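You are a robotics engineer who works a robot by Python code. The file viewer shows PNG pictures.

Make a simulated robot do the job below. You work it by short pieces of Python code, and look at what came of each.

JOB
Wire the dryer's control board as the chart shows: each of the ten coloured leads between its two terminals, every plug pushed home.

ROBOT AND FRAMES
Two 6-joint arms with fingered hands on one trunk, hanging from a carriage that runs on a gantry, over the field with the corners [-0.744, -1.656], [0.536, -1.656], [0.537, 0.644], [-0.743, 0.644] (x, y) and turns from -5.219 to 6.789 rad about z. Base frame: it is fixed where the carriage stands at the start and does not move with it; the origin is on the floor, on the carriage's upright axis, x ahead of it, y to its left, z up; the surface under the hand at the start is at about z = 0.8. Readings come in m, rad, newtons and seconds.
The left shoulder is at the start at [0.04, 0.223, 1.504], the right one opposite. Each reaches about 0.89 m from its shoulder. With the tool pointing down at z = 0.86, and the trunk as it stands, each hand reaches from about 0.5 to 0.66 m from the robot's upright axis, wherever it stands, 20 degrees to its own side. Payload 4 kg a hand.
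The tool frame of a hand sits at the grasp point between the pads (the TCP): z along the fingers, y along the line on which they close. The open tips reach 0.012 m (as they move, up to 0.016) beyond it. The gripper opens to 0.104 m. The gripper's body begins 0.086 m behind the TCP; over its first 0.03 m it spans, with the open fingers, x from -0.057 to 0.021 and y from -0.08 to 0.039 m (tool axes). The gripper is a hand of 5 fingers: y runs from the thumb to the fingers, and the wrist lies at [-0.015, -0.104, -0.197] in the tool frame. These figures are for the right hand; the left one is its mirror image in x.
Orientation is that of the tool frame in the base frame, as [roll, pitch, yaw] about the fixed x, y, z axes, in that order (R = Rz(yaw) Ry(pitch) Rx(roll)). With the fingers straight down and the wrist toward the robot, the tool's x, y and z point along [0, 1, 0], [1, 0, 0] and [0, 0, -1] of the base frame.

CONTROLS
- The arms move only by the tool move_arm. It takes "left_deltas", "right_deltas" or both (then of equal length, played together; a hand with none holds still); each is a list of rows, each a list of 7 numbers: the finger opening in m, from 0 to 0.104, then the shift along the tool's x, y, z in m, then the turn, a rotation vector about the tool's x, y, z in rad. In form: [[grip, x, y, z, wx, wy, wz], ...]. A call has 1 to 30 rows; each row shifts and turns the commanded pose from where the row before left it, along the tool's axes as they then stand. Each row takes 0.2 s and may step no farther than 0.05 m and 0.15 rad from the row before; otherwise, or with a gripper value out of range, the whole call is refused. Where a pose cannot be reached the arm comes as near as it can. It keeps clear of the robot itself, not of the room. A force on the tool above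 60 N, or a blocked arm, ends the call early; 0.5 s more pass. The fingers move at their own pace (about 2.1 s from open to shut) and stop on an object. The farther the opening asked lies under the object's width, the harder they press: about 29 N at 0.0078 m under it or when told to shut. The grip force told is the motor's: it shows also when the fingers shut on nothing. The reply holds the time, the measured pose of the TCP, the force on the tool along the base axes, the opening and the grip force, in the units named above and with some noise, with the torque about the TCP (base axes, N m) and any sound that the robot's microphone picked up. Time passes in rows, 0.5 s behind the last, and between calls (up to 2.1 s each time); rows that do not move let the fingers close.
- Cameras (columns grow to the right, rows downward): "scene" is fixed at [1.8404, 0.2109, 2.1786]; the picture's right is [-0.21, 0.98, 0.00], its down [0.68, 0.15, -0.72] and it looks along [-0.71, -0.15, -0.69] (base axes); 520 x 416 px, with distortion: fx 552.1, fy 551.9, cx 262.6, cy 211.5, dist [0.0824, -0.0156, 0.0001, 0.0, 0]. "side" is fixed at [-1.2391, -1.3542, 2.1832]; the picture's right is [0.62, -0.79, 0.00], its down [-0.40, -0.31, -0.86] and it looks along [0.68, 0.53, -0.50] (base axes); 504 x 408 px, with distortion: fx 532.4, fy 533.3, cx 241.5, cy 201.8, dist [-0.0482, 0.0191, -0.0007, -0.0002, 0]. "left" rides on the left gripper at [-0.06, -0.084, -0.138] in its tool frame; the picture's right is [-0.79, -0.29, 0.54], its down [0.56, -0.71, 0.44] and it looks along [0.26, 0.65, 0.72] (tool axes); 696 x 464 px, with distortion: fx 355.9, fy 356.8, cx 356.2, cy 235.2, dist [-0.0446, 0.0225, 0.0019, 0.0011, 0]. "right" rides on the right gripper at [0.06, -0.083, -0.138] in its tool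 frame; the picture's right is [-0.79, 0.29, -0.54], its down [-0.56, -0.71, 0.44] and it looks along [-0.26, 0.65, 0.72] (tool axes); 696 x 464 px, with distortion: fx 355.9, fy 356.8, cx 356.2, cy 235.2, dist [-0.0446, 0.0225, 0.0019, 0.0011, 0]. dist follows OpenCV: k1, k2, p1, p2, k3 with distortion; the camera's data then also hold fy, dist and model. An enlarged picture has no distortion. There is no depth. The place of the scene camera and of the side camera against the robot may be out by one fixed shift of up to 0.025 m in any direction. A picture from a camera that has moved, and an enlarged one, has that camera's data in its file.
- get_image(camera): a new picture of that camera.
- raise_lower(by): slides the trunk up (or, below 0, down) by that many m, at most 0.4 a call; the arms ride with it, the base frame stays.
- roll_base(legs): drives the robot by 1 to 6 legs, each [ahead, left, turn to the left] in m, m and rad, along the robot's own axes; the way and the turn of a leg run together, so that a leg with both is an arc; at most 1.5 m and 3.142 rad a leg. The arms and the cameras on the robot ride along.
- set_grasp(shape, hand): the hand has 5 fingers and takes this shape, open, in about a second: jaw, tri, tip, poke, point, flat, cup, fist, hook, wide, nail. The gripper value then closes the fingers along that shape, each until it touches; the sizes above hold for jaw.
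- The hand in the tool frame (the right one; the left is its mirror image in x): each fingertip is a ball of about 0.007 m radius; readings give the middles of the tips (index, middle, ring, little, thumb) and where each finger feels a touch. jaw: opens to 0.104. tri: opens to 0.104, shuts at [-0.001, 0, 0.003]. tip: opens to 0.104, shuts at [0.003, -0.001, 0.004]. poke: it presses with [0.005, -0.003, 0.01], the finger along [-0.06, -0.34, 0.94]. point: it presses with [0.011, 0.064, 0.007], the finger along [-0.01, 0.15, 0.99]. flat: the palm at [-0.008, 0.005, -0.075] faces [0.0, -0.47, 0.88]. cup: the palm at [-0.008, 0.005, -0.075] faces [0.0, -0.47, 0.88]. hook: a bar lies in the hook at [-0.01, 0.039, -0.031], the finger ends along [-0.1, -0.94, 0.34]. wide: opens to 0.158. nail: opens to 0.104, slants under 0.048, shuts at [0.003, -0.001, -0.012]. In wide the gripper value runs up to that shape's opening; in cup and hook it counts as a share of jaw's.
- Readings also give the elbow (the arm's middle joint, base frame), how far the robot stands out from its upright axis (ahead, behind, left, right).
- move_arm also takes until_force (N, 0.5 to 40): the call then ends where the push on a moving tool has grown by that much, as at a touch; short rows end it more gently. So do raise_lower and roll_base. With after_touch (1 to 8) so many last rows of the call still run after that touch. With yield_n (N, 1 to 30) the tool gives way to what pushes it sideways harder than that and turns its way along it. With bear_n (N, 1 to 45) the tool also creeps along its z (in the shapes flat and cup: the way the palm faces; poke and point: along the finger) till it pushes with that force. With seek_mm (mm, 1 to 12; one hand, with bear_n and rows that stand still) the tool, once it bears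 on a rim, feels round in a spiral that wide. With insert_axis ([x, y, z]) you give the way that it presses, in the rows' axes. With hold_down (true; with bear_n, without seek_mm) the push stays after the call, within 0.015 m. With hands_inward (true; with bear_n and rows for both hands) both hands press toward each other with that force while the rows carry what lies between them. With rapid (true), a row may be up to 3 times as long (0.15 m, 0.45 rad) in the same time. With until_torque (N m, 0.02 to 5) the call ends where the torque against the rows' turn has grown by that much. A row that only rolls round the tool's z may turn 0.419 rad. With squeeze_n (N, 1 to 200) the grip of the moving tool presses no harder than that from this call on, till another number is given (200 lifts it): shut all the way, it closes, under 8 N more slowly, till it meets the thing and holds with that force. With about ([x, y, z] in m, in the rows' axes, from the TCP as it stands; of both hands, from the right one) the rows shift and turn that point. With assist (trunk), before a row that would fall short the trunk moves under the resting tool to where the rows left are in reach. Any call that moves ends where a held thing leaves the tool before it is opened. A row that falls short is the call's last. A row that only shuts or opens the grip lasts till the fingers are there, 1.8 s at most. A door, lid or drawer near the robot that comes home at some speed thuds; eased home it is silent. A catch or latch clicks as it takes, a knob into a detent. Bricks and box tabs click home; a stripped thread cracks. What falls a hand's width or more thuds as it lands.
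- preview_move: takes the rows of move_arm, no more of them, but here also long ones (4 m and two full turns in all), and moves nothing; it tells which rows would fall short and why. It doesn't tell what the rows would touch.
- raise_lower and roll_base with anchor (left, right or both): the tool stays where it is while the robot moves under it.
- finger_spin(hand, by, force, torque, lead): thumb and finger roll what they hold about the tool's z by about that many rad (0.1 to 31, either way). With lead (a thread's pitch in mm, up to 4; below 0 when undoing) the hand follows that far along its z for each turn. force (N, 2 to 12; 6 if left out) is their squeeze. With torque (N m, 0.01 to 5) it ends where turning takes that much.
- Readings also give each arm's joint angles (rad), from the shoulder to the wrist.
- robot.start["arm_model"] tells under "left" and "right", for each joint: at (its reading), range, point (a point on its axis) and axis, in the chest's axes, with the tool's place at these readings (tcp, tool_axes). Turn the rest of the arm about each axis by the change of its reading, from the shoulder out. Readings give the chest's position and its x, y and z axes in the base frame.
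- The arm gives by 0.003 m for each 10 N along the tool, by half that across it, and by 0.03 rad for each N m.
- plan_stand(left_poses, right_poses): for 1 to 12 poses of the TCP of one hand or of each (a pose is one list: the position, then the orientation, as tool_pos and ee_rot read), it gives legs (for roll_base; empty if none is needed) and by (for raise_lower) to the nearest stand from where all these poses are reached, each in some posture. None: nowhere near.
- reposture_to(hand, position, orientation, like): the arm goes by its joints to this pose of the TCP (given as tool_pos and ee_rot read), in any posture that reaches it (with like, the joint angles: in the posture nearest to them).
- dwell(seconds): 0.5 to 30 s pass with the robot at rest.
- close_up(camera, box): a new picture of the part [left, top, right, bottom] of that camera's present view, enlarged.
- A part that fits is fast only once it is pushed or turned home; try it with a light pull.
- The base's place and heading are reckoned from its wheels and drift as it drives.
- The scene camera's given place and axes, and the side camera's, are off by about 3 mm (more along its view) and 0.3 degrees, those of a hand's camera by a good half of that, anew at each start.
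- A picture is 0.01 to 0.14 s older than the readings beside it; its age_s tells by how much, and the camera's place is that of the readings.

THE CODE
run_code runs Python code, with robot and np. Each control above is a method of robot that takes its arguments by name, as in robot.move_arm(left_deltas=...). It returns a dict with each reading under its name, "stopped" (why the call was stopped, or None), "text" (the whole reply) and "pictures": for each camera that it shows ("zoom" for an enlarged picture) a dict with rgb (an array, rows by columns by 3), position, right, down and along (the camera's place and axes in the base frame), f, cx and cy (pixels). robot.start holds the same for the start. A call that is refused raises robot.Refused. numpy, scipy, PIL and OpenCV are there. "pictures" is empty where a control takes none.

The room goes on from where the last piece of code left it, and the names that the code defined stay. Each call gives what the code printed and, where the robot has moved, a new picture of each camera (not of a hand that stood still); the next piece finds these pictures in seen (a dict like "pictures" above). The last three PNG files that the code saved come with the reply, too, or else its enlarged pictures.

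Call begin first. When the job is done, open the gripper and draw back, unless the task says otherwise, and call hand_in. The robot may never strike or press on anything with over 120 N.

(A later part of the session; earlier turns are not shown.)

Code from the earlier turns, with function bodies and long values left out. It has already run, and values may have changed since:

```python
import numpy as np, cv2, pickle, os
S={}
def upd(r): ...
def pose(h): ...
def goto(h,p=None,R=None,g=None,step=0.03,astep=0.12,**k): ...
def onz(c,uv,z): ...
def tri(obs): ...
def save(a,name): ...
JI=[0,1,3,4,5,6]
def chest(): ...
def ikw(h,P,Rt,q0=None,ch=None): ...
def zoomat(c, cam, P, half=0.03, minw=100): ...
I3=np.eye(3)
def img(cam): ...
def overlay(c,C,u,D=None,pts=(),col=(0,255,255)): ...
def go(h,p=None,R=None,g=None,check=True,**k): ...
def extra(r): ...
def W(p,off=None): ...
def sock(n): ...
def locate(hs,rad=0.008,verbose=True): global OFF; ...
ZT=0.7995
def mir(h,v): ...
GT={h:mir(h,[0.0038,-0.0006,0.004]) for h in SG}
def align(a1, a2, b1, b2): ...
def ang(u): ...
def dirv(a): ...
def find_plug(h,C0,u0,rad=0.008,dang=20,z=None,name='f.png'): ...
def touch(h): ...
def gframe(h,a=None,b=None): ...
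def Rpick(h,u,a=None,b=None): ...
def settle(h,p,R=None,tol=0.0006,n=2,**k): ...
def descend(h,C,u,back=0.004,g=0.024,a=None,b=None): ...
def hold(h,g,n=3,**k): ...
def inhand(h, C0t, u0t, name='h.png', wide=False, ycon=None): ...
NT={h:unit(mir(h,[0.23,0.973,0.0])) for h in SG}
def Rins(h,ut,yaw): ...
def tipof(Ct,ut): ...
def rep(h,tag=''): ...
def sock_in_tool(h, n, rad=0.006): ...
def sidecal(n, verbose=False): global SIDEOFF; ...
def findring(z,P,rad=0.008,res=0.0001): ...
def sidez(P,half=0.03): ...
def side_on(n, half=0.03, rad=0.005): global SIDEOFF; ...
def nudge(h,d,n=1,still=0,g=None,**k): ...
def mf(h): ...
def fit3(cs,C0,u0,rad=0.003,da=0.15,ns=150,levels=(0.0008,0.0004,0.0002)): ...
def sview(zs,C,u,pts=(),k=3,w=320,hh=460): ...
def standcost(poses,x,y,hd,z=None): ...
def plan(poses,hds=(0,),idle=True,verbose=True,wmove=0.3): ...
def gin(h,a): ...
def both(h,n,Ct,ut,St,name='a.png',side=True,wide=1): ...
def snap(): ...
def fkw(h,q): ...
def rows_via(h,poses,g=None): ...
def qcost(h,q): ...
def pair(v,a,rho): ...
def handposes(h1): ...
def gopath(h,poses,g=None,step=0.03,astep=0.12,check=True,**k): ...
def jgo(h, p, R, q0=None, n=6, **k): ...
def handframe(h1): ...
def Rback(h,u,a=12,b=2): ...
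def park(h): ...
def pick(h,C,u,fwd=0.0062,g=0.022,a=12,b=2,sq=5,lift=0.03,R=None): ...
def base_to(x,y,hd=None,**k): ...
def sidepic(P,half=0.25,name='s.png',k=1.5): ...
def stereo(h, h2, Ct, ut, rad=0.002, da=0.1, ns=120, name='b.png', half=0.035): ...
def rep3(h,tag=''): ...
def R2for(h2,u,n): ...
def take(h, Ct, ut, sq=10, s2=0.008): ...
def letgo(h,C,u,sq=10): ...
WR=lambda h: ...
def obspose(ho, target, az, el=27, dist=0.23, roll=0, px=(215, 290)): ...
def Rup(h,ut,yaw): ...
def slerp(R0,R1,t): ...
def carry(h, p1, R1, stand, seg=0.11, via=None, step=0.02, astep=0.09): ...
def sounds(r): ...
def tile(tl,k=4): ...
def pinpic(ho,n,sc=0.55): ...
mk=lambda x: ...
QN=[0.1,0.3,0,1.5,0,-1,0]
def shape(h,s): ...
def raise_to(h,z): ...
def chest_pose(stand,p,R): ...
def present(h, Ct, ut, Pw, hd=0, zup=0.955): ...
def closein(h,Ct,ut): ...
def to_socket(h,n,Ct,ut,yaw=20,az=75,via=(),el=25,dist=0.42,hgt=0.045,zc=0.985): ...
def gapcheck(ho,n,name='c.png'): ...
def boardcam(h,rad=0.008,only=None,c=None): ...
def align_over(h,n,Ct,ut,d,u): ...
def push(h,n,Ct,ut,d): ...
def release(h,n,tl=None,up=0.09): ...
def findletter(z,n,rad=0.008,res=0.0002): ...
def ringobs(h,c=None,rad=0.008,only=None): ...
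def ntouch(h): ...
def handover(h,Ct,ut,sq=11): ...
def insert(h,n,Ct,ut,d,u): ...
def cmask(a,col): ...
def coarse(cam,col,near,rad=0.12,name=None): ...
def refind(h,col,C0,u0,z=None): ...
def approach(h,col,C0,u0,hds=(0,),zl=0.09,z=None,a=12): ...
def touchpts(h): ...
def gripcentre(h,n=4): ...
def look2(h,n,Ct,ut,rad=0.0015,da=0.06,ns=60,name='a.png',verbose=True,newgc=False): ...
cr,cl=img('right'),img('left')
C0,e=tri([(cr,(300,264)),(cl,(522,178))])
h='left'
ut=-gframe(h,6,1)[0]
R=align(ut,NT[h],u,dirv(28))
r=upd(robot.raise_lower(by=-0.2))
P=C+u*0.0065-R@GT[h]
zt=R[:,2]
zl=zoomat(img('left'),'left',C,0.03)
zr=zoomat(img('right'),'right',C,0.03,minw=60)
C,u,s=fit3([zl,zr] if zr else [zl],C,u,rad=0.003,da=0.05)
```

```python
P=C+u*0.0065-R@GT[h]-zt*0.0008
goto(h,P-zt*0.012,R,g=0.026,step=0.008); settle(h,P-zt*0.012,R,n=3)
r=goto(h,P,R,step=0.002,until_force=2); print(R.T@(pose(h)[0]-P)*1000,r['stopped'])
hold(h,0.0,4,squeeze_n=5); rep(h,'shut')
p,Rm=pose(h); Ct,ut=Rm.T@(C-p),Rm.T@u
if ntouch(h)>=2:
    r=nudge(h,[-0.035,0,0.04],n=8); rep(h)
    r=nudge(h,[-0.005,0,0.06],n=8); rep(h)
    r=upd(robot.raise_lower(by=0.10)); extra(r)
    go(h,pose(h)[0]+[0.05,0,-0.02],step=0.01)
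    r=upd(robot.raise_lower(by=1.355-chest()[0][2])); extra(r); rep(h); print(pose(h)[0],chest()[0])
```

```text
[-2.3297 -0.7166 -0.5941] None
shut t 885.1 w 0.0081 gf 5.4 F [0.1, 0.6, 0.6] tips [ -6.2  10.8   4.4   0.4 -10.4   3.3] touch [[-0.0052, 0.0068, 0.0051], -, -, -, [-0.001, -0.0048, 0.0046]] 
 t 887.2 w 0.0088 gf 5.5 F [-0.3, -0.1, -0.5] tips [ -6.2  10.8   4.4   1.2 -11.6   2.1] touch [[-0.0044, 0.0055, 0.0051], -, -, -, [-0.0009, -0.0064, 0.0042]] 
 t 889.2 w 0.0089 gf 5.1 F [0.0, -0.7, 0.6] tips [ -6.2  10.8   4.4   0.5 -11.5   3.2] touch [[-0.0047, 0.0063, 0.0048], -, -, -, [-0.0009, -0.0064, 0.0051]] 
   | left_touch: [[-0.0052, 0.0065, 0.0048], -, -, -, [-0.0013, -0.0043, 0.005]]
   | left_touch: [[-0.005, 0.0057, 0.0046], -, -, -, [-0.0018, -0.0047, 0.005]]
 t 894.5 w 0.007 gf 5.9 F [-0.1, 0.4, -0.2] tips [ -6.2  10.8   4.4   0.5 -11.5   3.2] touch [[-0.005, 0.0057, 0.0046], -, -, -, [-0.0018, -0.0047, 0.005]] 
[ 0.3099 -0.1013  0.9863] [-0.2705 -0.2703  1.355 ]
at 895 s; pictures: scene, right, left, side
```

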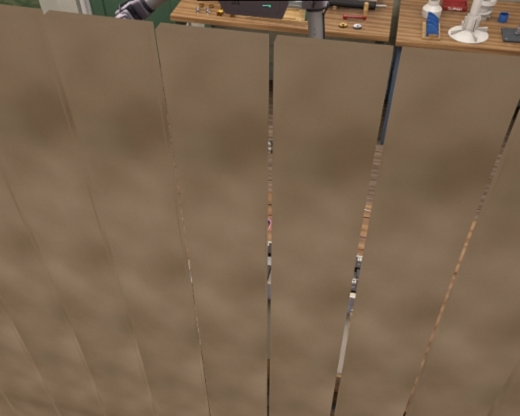

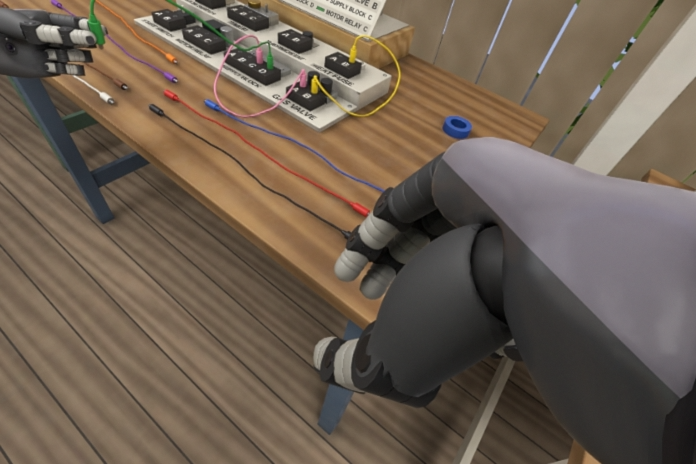

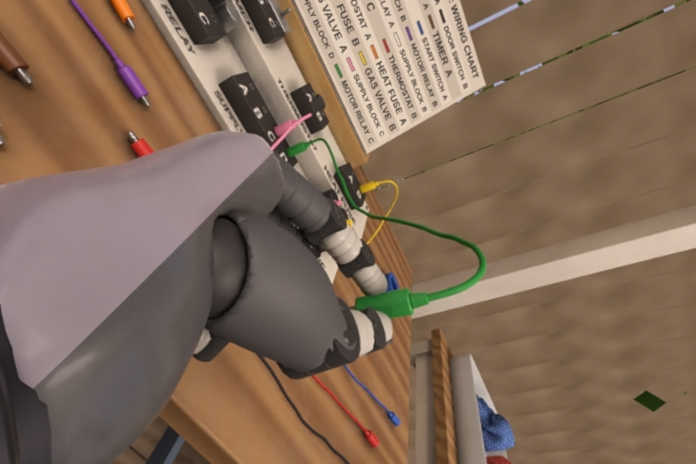

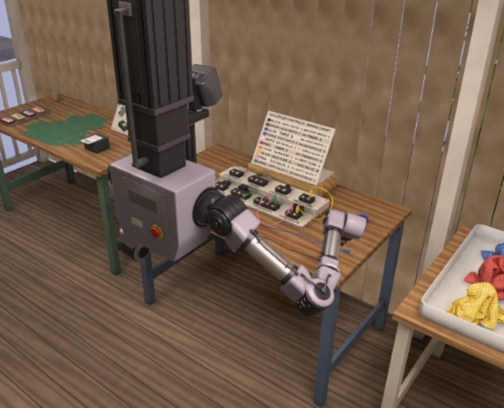

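```python
import os
def cat(r,o): open(o,'w').write(''.join('#### lib%d\n'%i+open('lib%d.py'%i).read()+'\n' for i in r))
cat(range(1,9),'A.txt'); cat(range(9,12),'B.txt'); cat(range(20,34),'C.txt')
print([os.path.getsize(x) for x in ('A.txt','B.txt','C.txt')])
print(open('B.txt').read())
```

```text
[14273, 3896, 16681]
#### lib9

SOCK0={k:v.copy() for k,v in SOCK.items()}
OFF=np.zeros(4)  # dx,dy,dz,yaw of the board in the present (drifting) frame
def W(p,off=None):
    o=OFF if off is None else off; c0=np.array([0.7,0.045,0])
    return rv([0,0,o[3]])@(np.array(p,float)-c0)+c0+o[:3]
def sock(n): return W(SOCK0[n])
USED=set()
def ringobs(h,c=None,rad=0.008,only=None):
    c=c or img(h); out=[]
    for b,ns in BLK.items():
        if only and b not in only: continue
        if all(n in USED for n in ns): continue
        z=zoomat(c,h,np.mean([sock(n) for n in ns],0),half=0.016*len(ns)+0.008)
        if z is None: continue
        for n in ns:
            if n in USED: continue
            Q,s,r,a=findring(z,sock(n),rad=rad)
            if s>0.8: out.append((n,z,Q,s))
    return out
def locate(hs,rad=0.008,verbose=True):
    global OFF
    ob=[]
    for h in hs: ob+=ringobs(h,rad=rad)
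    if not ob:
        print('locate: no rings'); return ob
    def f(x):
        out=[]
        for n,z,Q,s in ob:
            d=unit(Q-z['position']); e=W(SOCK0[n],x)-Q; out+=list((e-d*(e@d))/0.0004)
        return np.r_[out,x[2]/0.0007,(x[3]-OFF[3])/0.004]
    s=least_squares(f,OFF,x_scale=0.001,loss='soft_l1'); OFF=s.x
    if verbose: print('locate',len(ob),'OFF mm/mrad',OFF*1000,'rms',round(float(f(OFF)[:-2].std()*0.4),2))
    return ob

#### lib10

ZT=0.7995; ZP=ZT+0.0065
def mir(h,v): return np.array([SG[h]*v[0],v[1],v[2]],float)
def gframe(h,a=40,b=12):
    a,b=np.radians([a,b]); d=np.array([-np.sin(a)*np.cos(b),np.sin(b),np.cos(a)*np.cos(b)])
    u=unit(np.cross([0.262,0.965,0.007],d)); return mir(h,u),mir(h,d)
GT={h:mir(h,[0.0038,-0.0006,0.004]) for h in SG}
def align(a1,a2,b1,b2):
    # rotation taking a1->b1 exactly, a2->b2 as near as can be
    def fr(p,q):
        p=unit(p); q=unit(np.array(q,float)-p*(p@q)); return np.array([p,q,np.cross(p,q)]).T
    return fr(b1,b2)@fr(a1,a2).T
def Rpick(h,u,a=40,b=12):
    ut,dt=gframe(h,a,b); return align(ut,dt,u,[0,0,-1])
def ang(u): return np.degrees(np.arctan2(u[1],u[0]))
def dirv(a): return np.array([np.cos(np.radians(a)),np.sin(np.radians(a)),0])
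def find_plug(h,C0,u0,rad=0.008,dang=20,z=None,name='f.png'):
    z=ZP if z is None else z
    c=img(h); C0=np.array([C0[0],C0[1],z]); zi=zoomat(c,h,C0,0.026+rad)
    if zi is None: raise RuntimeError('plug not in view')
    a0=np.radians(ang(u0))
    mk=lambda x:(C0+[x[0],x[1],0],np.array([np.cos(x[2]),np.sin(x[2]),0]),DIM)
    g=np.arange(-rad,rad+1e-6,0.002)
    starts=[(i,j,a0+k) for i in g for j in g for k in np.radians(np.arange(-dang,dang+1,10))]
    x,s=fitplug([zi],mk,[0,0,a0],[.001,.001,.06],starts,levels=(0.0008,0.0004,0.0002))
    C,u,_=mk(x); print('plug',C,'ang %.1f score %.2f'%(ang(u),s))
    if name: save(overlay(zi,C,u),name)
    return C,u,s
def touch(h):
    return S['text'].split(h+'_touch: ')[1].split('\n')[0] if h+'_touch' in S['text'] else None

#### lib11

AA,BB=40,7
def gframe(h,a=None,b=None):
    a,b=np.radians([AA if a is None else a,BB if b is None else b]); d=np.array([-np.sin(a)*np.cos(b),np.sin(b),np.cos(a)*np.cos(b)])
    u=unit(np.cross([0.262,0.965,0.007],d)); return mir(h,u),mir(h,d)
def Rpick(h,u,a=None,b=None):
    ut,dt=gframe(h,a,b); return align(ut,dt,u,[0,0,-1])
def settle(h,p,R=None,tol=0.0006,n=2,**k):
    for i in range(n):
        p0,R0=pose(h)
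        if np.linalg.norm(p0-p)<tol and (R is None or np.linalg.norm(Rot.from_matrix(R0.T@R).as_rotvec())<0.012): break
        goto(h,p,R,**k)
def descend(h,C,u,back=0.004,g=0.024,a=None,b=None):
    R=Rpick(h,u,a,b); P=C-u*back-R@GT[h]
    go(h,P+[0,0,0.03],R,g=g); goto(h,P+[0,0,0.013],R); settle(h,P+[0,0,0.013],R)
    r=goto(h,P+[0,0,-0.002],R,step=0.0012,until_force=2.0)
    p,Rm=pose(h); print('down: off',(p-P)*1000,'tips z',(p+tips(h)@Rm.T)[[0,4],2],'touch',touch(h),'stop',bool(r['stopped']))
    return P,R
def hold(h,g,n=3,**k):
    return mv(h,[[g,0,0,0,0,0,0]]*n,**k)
at 895 s; pictures: none, as the robot has not moved
```

View /workdir/runs/start0/A.txt

```text
     1	#### lib1
     2	
     3	import numpy as np, cv2, pickle, os
     4	from PIL import Image, ImageDraw
     5	from scipy.spatial.transform import Rotation as Rot
     6	np.set_printoptions(precision=4, suppress=True, linewidth=170)
     7	S={}   # last readings
     8	GRIP={'left':0.104,'right':0.104}
     9	def upd(r):
    10	    for k,v in r.items():
    11	        if k not in('pictures',): S[k]=v
    12	    return r
    13	def rpy2R(e): return Rot.from_euler('xyz',e).as_matrix()
    14	def R2rpy(R): return Rot.from_matrix(R).as_euler('xyz')
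    15	def pose(h): return np.array(S[h+'_tool_pos'],float), rpy2R(S[h+'_ee_rot'])
    16	def rv(v): return Rot.from_rotvec(np.array(v,float)).as_matrix()
    17	def Rx(a): return rv([np.radians(a),0,0])
    18	def Ry(a): return rv([0,np.radians(a),0])
    19	def Rz(a): return rv([0,0,np.radians(a)])
    20	RD=np.array([[0,1,0],[1,0,0],[0,0,-1.]])
    21	def unit(v):
    22	    v=np.array(v,float); return v/np.linalg.norm(v)
    23	def mkrows(p0,R0,p1,R1,g,step=0.03,astep=0.12,n=None):
    24	    d=np.array(p1)-p0; w=Rot.from_matrix(R0.T@R1).as_rotvec()
    25	    if n is None: n=max(1,int(np.ceil(max(np.linalg.norm(d)/step,np.linalg.norm(w)/astep))))
    26	    rows=[];R=R0.copy()
    27	    for i in range(n):
    28	        rows.append([float(g)]+list(map(float,R.T@d/n))+list(map(float,w/n))); R=R@rv(w/n)
    29	    return rows
    30	def st(h):
    31	    p,R=pose(h)
    32	    print(h,'p',p,'rpy',np.array(S[h+'_ee_rot']),'F',S[h+'_wrist_force'],'w',S[h+'_gripper_width'],'gf',S[h+'_grasp_force'],'stop',S.get('stopped'),'t',S['time_s'])
    33	def mv(h,rows,**k):
    34	    r=None
    35	    for i in range(0,len(rows),30):
    36	        r=upd(robot.move_arm(**{h+'_deltas':rows[i:i+30]},**k))
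    37	        GRIP[h]=rows[min(i+29,len(rows)-1)][0]
    38	        if r['stopped']: break
    39	    return r
    40	def goto(h,p=None,R=None,g=None,step=0.03,astep=0.12,**k):
    41	    p0,R0=pose(h)
    42	    if p is None:p=p0
    43	    if R is None:R=R0
    44	    if g is None:g=GRIP[h]
    45	    return mv(h,mkrows(p0,R0,p,R,g,step,astep),**k)
    46	def prev(h,p,R):
    47	    p0,R0=pose(h)
    48	    rows=mkrows(p0,R0,p,R,GRIP[h],0.05,0.15)
    49	    if len(rows)>30: rows=mkrows(p0,R0,p,R,GRIP[h],n=30)
    50	    return robot.preview_move(**{h+'_deltas':rows})['text']
    51	def camK(c):
    52	    return np.array([[c['f'],0,c['cx']],[0,c.get('fy',c['f']),c['cy']],[0,0,1.]]), np.array(c.get('dist',np.zeros(5)),float)
    53	def camR(c):
    54	    M=np.array([c['right'],c['down'],c['along']],float).T
    55	    u,s,v=np.linalg.svd(M); return u@v
    56	def ray(c,uv):
    57	    K,D=camK(c)
    58	    x=cv2.undistortPoints(np.array([[uv]],float),K,D)[0,0]
    59	    return np.array(c['position'],float), unit(camR(c)@np.array([x[0],x[1],1]))
    60	def proj(c,P):
    61	    K,D=camK(c); P=np.atleast_2d(np.array(P,float))
    62	    X=(P-c['position'])@camR(c)
    63	    return cv2.projectPoints(X,np.zeros(3),np.zeros(3),K,D)[0][:,0].squeeze()
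    64	def onz(c,uv,z):
    65	    o,d=ray(c,uv); return o+d*(z-o[2])/d[2]
    66	def tri(obs):
    67	    A=np.zeros((3,3));b=np.zeros(3);L=[]
    68	    for c,uv in obs:
    69	        o,d=ray(c,uv); M=np.eye(3)-np.outer(d,d); A+=M;b+=M@o;L.append((o,M))
    70	    P=np.linalg.solve(A,b)
    71	    return P,np.array([np.linalg.norm(M@(P-o)) for o,M in L])
    72	def img(cam):
    73	    r=robot.get_image(camera=cam); upd(r); return r['pictures'][cam]
    74	def zoom(cam,box):
    75	    r=robot.close_up(camera=cam,box=[int(round(b)) for b in box]); upd(r); return r['pictures']['zoom']
    76	def save(a,name):
    77	    Image.fromarray(np.asarray(a).astype(np.uint8)).save(name)
    78	
    79	#### lib2
    80	
    81	AM=robot.start['arm_model']
    82	JI=[0,1,3,4,5,6]
    83	def fk(h,q,full=False):
    84	    m=AM[h]; R=np.eye(3); t=np.zeros(3); ax=[];pt=[]
    85	    for i in range(7):
    86	        a=np.array(m['axis'][i],float); p=np.array(m['point'][i],float)
    87	        ax.append(R@a); pt.append(R@p+t)
    88	        if i==2: continue
    89	        Ri=cv2.Rodrigues(unit(a)*(q[i]-m['at'][i]))[0]
    90	        t=R@(p-Ri@p)+t; R=R@Ri
    91	    P=R@np.array(m['tcp'])+t; Rt=R@np.array(m['tool_axes']).T
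    92	    if full: return P,Rt,np.array(ax),np.array(pt)
    93	    return P,Rt
    94	def ik(h,P,Rt,q0,it=60):
    95	    q=np.array(q0,float); rg=np.array(AM[h]['range'])
    96	    for k in range(it):
    97	        p,R,ax,pt=fk(h,q,True)
    98	        e=np.r_[P-p,0.3*cv2.Rodrigues(Rt@R.T)[0].ravel()]
    99	        if np.linalg.norm(e)<2e-4: return q,True
   100	        J=np.array([np.r_[np.cross(ax[i],p-pt[i]),0.3*ax[i]] for i in JI]).T
   101	        dq=J.T@np.linalg.solve(J@J.T+1e-4*np.eye(6),e)
   102	        m=np.abs(dq).max()
   103	        if m>0.4:dq*=0.4/m
   104	        q[JI]+=dq; q=np.clip(q,rg[:,0],rg[:,1])
   105	    return q,False
   106	def chest():
   107	    return np.array(S['chest position'],float), np.array(S['chest axes'],float).T
   108	def ikw(h,P,Rt,q0=None,ch=None):
   109	    c,C=ch if ch is not None else chest()
   110	    if q0 is None:q0=S[h+'_joint angles']
   111	    return ik(h,C.T@(np.array(P)-c),C.T@Rt,q0)
   112	def allik(h,P,Rt,ch=None,n=20):
   113	    rg=np.array(AM[h]['range']); out=[]; rs=np.random.RandomState(0)
   114	    for k in range(n):
   115	        q,ok=ikw(h,P,Rt,rs.uniform(rg[:,0],rg[:,1]),ch)
   116	        if ok and not any(np.abs(q-o).max()<0.05 for o in out): out.append(q)
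   117	    return out
   118	
   119	#### lib3
   120	
   121	def ortho(c,x0,x1,y0,y1,z,res=0.001):
   122	    xs=np.arange(x1,x0,-res); ys=np.arange(y1,y0,-res)
   123	    X,Y=np.meshgrid(xs,ys,indexing='ij')
   124	    P=np.c_[X.ravel(),Y.ravel(),np.full(X.size,z)]
   125	    Xc=(P-c['position'])@camR(c)
   126	    K,D=camK(c)
   127	    x=Xc[:,0]/Xc[:,2];y=Xc[:,1]/Xc[:,2];r2=x*x+y*y
   128	    k=1+D[0]*r2+D[1]*r2*r2
   129	    xd=x*k+2*D[2]*x*y+D[3]*(r2+2*x*x); yd=y*k+D[2]*(r2+2*y*y)+2*D[3]*x*y
   130	    u=K[0,0]*xd+K[0,2];v=K[1,1]*yd+K[1,2]
   131	    u[(Xc[:,2]<=0)|(r2>3)]=-10
   132	    return cv2.remap(np.ascontiguousarray(c['rgb']).astype(np.uint8),u.reshape(X.shape).astype(np.float32),v.reshape(X.shape).astype(np.float32),cv2.INTER_CUBIC)
   133	def grid(a,x1,y1,res,stp=0.1):
   134	    im=Image.fromarray(a);d=ImageDraw.Draw(im);H,W=a.shape[:2]
   135	    for x in np.arange(np.floor(x1/stp)*stp,x1-H*res,-stp):
   136	        r=(x1-x)/res; d.line([(0,r),(8,r)],fill=(0,255,255)); d.text((10,r-5),'%.2f'%x,fill=(0,255,255))
   137	        for y in np.arange(np.floor(y1/stp)*stp,y1-W*res,-stp):
   138	            c=(y1-y)/res; d.line([(c-3,r),(c+3,r)],fill=(0,255,255));d.line([(c,r-3),(c,r+3)],fill=(0,255,255))
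   139	    for y in np.arange(np.floor(y1/stp)*stp,y1-W*res,-stp):
   140	        c=(y1-y)/res; d.text((c-12,2),'%.2f'%y,fill=(0,255,255))
   141	    return np.array(im)
   142	def zoomat(c,cam,P,half=0.03,minw=100):
   143	    # enlarged picture about the point P; c = a present picture of that camera
   144	    uv=proj(c,P); d=(np.array(P)-c['position'])@c['along']
   145	    H,W=c['rgb'].shape[:2]
   146	    w=max(minw,2*half*c['f']/d*1.5); h=w*H/W
   147	    if d<0.02 or not(3<uv[0]<W-3 and 3<uv[1]<H-3): return None
   148	    w=min(w,W);h=min(h,H)
   149	    l=np.clip(uv[0]-w/2,0,W-w); t=np.clip(uv[1]-h/2,0,H-h)
   150	    return zoom(cam,[l,t,l+w,t+h])
   151	def ringtpl(res,r=0.00295,wd=0.00045):
   152	    n=int(0.0052/res); g=np.arange(-n,n+1)*res; D=np.hypot(*np.meshgrid(g,g))
   153	    return (np.exp(-((D-r)/wd)**2)-0.25*(D<r-wd)).astype(np.float32)
   154	def findring(z,P,rad=0.008,res=0.0001):
   155	    m=rad+0.0055
   156	    a=ortho(z,P[0]-m,P[0]+m,P[1]-m,P[1]+m,P[2],res)
   157	    g=cv2.cvtColor(a,cv2.COLOR_RGB2GRAY).astype(np.float32)
   158	    best=None
   159	    for r in (0.0026,0.0028,0.003,0.0032):
   160	        T=ringtpl(res,r); M=cv2.matchTemplate(g,T,cv2.TM_CCOEFF_NORMED)
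   161	        _,s,_,loc=cv2.minMaxLoc(M)
   162	        if best is None or s>best[0]: best=(s,loc,r,T.shape[0]//2)
   163	    s,loc,r,n=best
   164	    Q=np.array([P[0]+m-(loc[1]+n)*res,P[1]+m-(loc[0]+n)*res,P[2]])
   165	    return Q,s,r,a
   166	
   167	#### lib4
   168	
   169	def RT(yaw,th): return Rz(yaw)@Rx(th)@RD
   170	def reach(h,p,R):
   171	    t=prev(h,p,R); return t.startswith('every row'), t.split('\n')[0]
   172	BLK={}
   173	for n in SOCK: BLK.setdefault(n[:-1],[]).append(n)
   174	
   175	#### lib5
   176	
   177	def findring(z,P,rad=0.008,res=0.0001):
   178	    m=rad+0.0055
   179	    a=ortho(z,P[0]-m,P[0]+m,P[1]-m,P[1]+m,P[2],res)
   180	    g=cv2.cvtColor(a,cv2.COLOR_RGB2GRAY).astype(np.float32)
   181	    best=None
   182	    for r in (0.00355,0.00365,0.00375):
   183	        n=int(0.0052/res); gg=np.arange(-n,n+1)*res; D=np.hypot(*np.meshgrid(gg,gg))
   184	        T=np.exp(-((D-r)/0.0004)**2).astype(np.float32)
   185	        M=cv2.matchTemplate(g,T,cv2.TM_CCOEFF_NORMED)
   186	        _,s,_,loc=cv2.minMaxLoc(M)
   187	        if best is None or s>best[0]: best=(s,loc,r,n)
   188	    s,loc,r,n=best
   189	    Q=np.array([P[0]+m-(loc[1]+n)*res,P[1]+m-(loc[0]+n)*res,P[2]])
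   190	    return Q,s,r,a
   191	
   192	#### lib6
   193	
   194	def camfor(h,p,R):
   195	    c=dict(P0[h]); c.pop('rgb'); Rc=R@MNT[h][1]
   196	    c.update(position=np.array(p)+R@MNT[h][0],right=Rc[:,0],down=Rc[:,1],along=Rc[:,2]); return c
   197	def fix(c,h):
   198	    # camera data with the mount correction, averaged with the tool reading
   199	    p,R=pose(h); c=dict(c); Rc0=camR(c); Rc1=R@MN[h][1]
   200	    Rc=Rc0@rv(0.5*Rot.from_matrix(Rc0.T@Rc1).as_rotvec())
   201	    pos=0.5*(np.array(c['position'])+p+R@MN[h][0])+Rc@CORR[h][0]; Rc=Rc@CORR[h][1]
   202	    c.update(position=pos,right=Rc[:,0],down=Rc[:,1],along=Rc[:,2]); return c
   203	def img(cam):
   204	    r=robot.get_image(camera=cam); c=r['pictures'][cam]
   205	    return fix(c,cam) if cam in MN else c
   206	def zoom(cam,box):
   207	    r=robot.close_up(camera=cam,box=[int(round(b)) for b in box]); c=r['pictures']['zoom']
   208	    return fix(c,cam) if cam in MN else c
   209	def tips(h): return np.array(S[h+'_fingertips'])
   210	
   211	#### lib7
   212	
   213	from scipy.optimize import minimize
   214	from scipy.ndimage import map_coordinates
   215	DIM=dict(rb=0.0065,Lb=0.028,rp=0.0024,Lp=0.010,rc0=0.004,rc1=0.0027,Lc=0.009)
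   216	_A=np.linspace(0,2*np.pi,28,endpoint=False); _CS=np.c_[np.cos(_A),np.sin(_A)]
   217	def pj(c,P):
   218	    X=(P-c['position'])@np.array([c['right'],c['down'],c['along']]).T
   219	    if 'dist' in c: return np.atleast_2d(proj(c,P))
   220	    return X[:,:2]/X[:,2:]*c['f']+[c['cx'],c['cy']]
   221	def hulls(c,C,u,D):
   222	    # C = middle of the barrel, u = toward the pin
   223	    a=np.cross(u,[0.3,0.5,0.81]); a/=np.linalg.norm(a); b=np.cross(u,a); E=_CS@np.array([a,b])
   224	    ring=lambda s,r: C+u*s+r*E
   225	    h=D['Lb']/2; bev=0.0006; t=h+D['Lp']-D['rp']
   226	    parts=[np.vstack([ring(h,D['rb']-bev),ring(h-bev,D['rb']),ring(-h+bev,D['rb']),ring(-h,D['rb']-bev)]),
   227	           np.vstack([ring(h,D['rp'])]+[ring(t+D['rp']*np.sin(k),D['rp']*np.cos(k)) for k in (0,0.5,1.0,1.4)]),
   228	           np.vstack([ring(-h,D['rc0']),ring(-h-D['Lc'],D['rc1'])])]
   229	    return [cv2.convexHull(pj(c,p).astype(np.float32))[:,0].astype(float) for p in parts]
   230	def contour(c,C,u,D,N=(110,44,30)):
   231	    Hs=hulls(c,C,u,D); out=[]; info=[]
   232	    for H in Hs:
   233	        e=np.roll(H,-1,0)-H; l=np.linalg.norm(e,axis=1)+1e-9; n=np.c_[e[:,1],-e[:,0]]/l[:,None]
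   234	        if ((H-H.mean(0))*n).sum()<0:n=-n
   235	        info.append((e,l,n))
   236	    front=(c['position']-C)@u>DIM['Lb']/2
   237	    for i,H in enumerate(Hs):
   238	        e,l,n=info[i]; cum=np.r_[0,np.cumsum(l)]; s=(np.arange(N[i])+0.5)/N[i]*cum[-1]
   239	        k=np.searchsorted(cum,s)-1; p=H[k]+e[k]*((s-cum[k])/l[k])[:,None]; keep=np.ones(len(p),bool)
   240	        for j in range(3):
   241	            if j==i or (i==1 and front and j==0) or (i==0 and j==1 and not front): continue
   242	            nj=info[j][2]; keep&=((p@nj.T)-(Hs[j]*nj).sum(1)).max(1)>0.5
   243	        out.append(np.c_[p,n[k],np.full(len(p),i)][keep])
   244	    return np.vstack(out)
   245	def prepimg(c,sig):
   246	    lab=cv2.cvtColor(np.ascontiguousarray(c['rgb']).astype(np.uint8),cv2.COLOR_RGB2LAB).astype(np.float32)
   247	    lab[...,0]=45*np.log(lab[...,0]+20); lab[...,1:]*=1.5
   248	    return cv2.GaussianBlur(lab,(0,0),sig)
   249	def escore(c,L,d,C,u,D,cap=25.):
   250	    K=contour(c,C,u,D); p=K[:,:2];n=K[:,2:4]
   251	    q=np.vstack([p+n*d,p-n*d]).astype(np.float32)
   252	    v=cv2.remap(L,q[None,:,0].copy(),q[None,:,1].copy(),cv2.INTER_LINEAR,borderMode=cv2.BORDER_REPLICATE)[0]
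   253	    g=np.linalg.norm(v[:len(p)]-v[len(p):],axis=1)
   254	    return np.mean(g/(g+cap))
   255	def fitplug(cs,mk,x0,scale,starts=None,levels=(0.0012,0.0005,0.0002),pen=None):
   256	    # mk(x)->(C,u,D); levels = blur in m
   257	    C,u,D=mk(np.array(x0,float)); pxm=[c['f']/np.linalg.norm(C-c['position']) for c in cs]
   258	    scale=np.array(scale,float); cand=[np.array(x0,float)] if starts is None else [np.array(s,float) for s in starts]
   259	    for li,lv in enumerate(levels):
   260	        Ls=[prepimg(c,max(0.7,lv*k*0.7)) for c,k in zip(cs,pxm)]
   261	        def f(x):
   262	            C,u,D=mk(x)
   263	            return -np.mean([escore(c,L,max(1.2,lv*k),C,u,D) for c,L,k in zip(cs,Ls,pxm)])+(pen(x) if pen else 0)
   264	        if li==0 and len(cand)>6: cand=sorted(cand,key=f)[:6]
   265	        rs=[]
   266	        for x in cand:
   267	            sx=np.vstack([np.zeros(len(x)),np.eye(len(x))])*(lv/0.001)
   268	            r=minimize(lambda y:f(x+y*scale),np.zeros(len(x)),method='Nelder-Mead',options=dict(initial_simplex=sx,xatol=0.02*lv/0.001+0.005,fatol=1e-4,maxfev=90*len(x)))
   269	            rs.append((r.fun,x+r.x*scale))
   270	        rs.sort(key=lambda a:a[0]); cand=[a[1] for a in rs[:3 if li==0 else 2]]
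   271	    return cand[0],-rs[0][0]
   272	def overlay(c,C,u,D=None,pts=(),col=(0,255,255)):
   273	    a=np.ascontiguousarray(c['rgb']).astype(np.uint8).copy()
   274	    if C is not None:
   275	        for p in contour(c,C,u,D or DIM): cv2.circle(a,(int(round(p[0])),int(round(p[1]))),1,col,-1)
   276	    for P in pts:
   277	        p=np.atleast_2d(proj(c,P))[0]; cv2.drawMarker(a,(int(round(p[0])),int(round(p[1]))),(255,0,255),cv2.MARKER_CROSS,12,1)
   278	    return a
   279	
   280	#### lib8
   281	
   282	DIM.update(rb=0.0065,Lb=0.026,rp=0.00275,Lp=0.009,rc0=0.0043,rc1=0.0027,Lc=0.0082)
   283	SG={'right':1,'left':-1}
   284	def heading():
   285	    c,C=chest(); return np.degrees(np.arctan2(C[1,0],C[0,0]))
   286	def base_to(x,y,hd=None,**k):
   287	    c,C=chest(); d=C.T@np.array([x-c[0],y-c[1],0]); legs=[]
   288	    if np.hypot(*d[:2])>0.004: legs.append([float(d[0]),float(d[1]),0.])
   289	    if hd is not None and abs(hd-heading())>0.7: legs.append([0.,0.,float(np.radians(hd-heading()))])
   290	    if legs:
   291	        r=upd(robot.roll_base(legs=legs,**k))
   292	        if r['stopped']: print('BASE STOP',r['stopped'])
   293	        return r
   294	def rel(p,R=None):
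   295	    c,C=chest()
   296	    return c+C@np.array(p) if R is None else (c+C@np.array(p),C@R)
   297	def go(h,p=None,R=None,g=None,check=True,**k):
   298	    p0,R0=pose(h)
   299	    p=p0 if p is None else np.array(p,float); R=R0 if R is None else R
   300	    if check:
   301	        ok,t=reach(h,p,R)
   302	        if not ok: raise RuntimeError(t)
   303	    r=goto(h,p,R,g,**k)
   304	    if r['stopped'] and 'until_force' not in k: raise RuntimeError('stopped: '+str(r['stopped']))
   305	    return r
   306	def park(h):
   307	    go(h,*rel([0.45,-SG[h]*0.42,-0.25],RT(0,0)))
   308	def extra(r):
   309	    for l in r['text'].split('\n'):
   310	        if not any(l.startswith(k) for k in ('time_s','left_tool','right_tool','left_ee','right_ee','left_wrist','right_wrist','left_ft','right_ft','left_grip','right_grip','left_grasp','right_grasp','left_shape','right_shape','left_fingertips','right_fingertips','left_joint','right_joint','left_elbow','right_elbow','trunk tr','robot x','stands out','chest','left joints allow','right joints allow')): print('   |',l)
   311	
   312	def park(h):
   313	    s=SG[h]; go(h,*rel([0.46,-s*0.33,-0.29],RT(s*20,s*25)))
   314	
   315	
```

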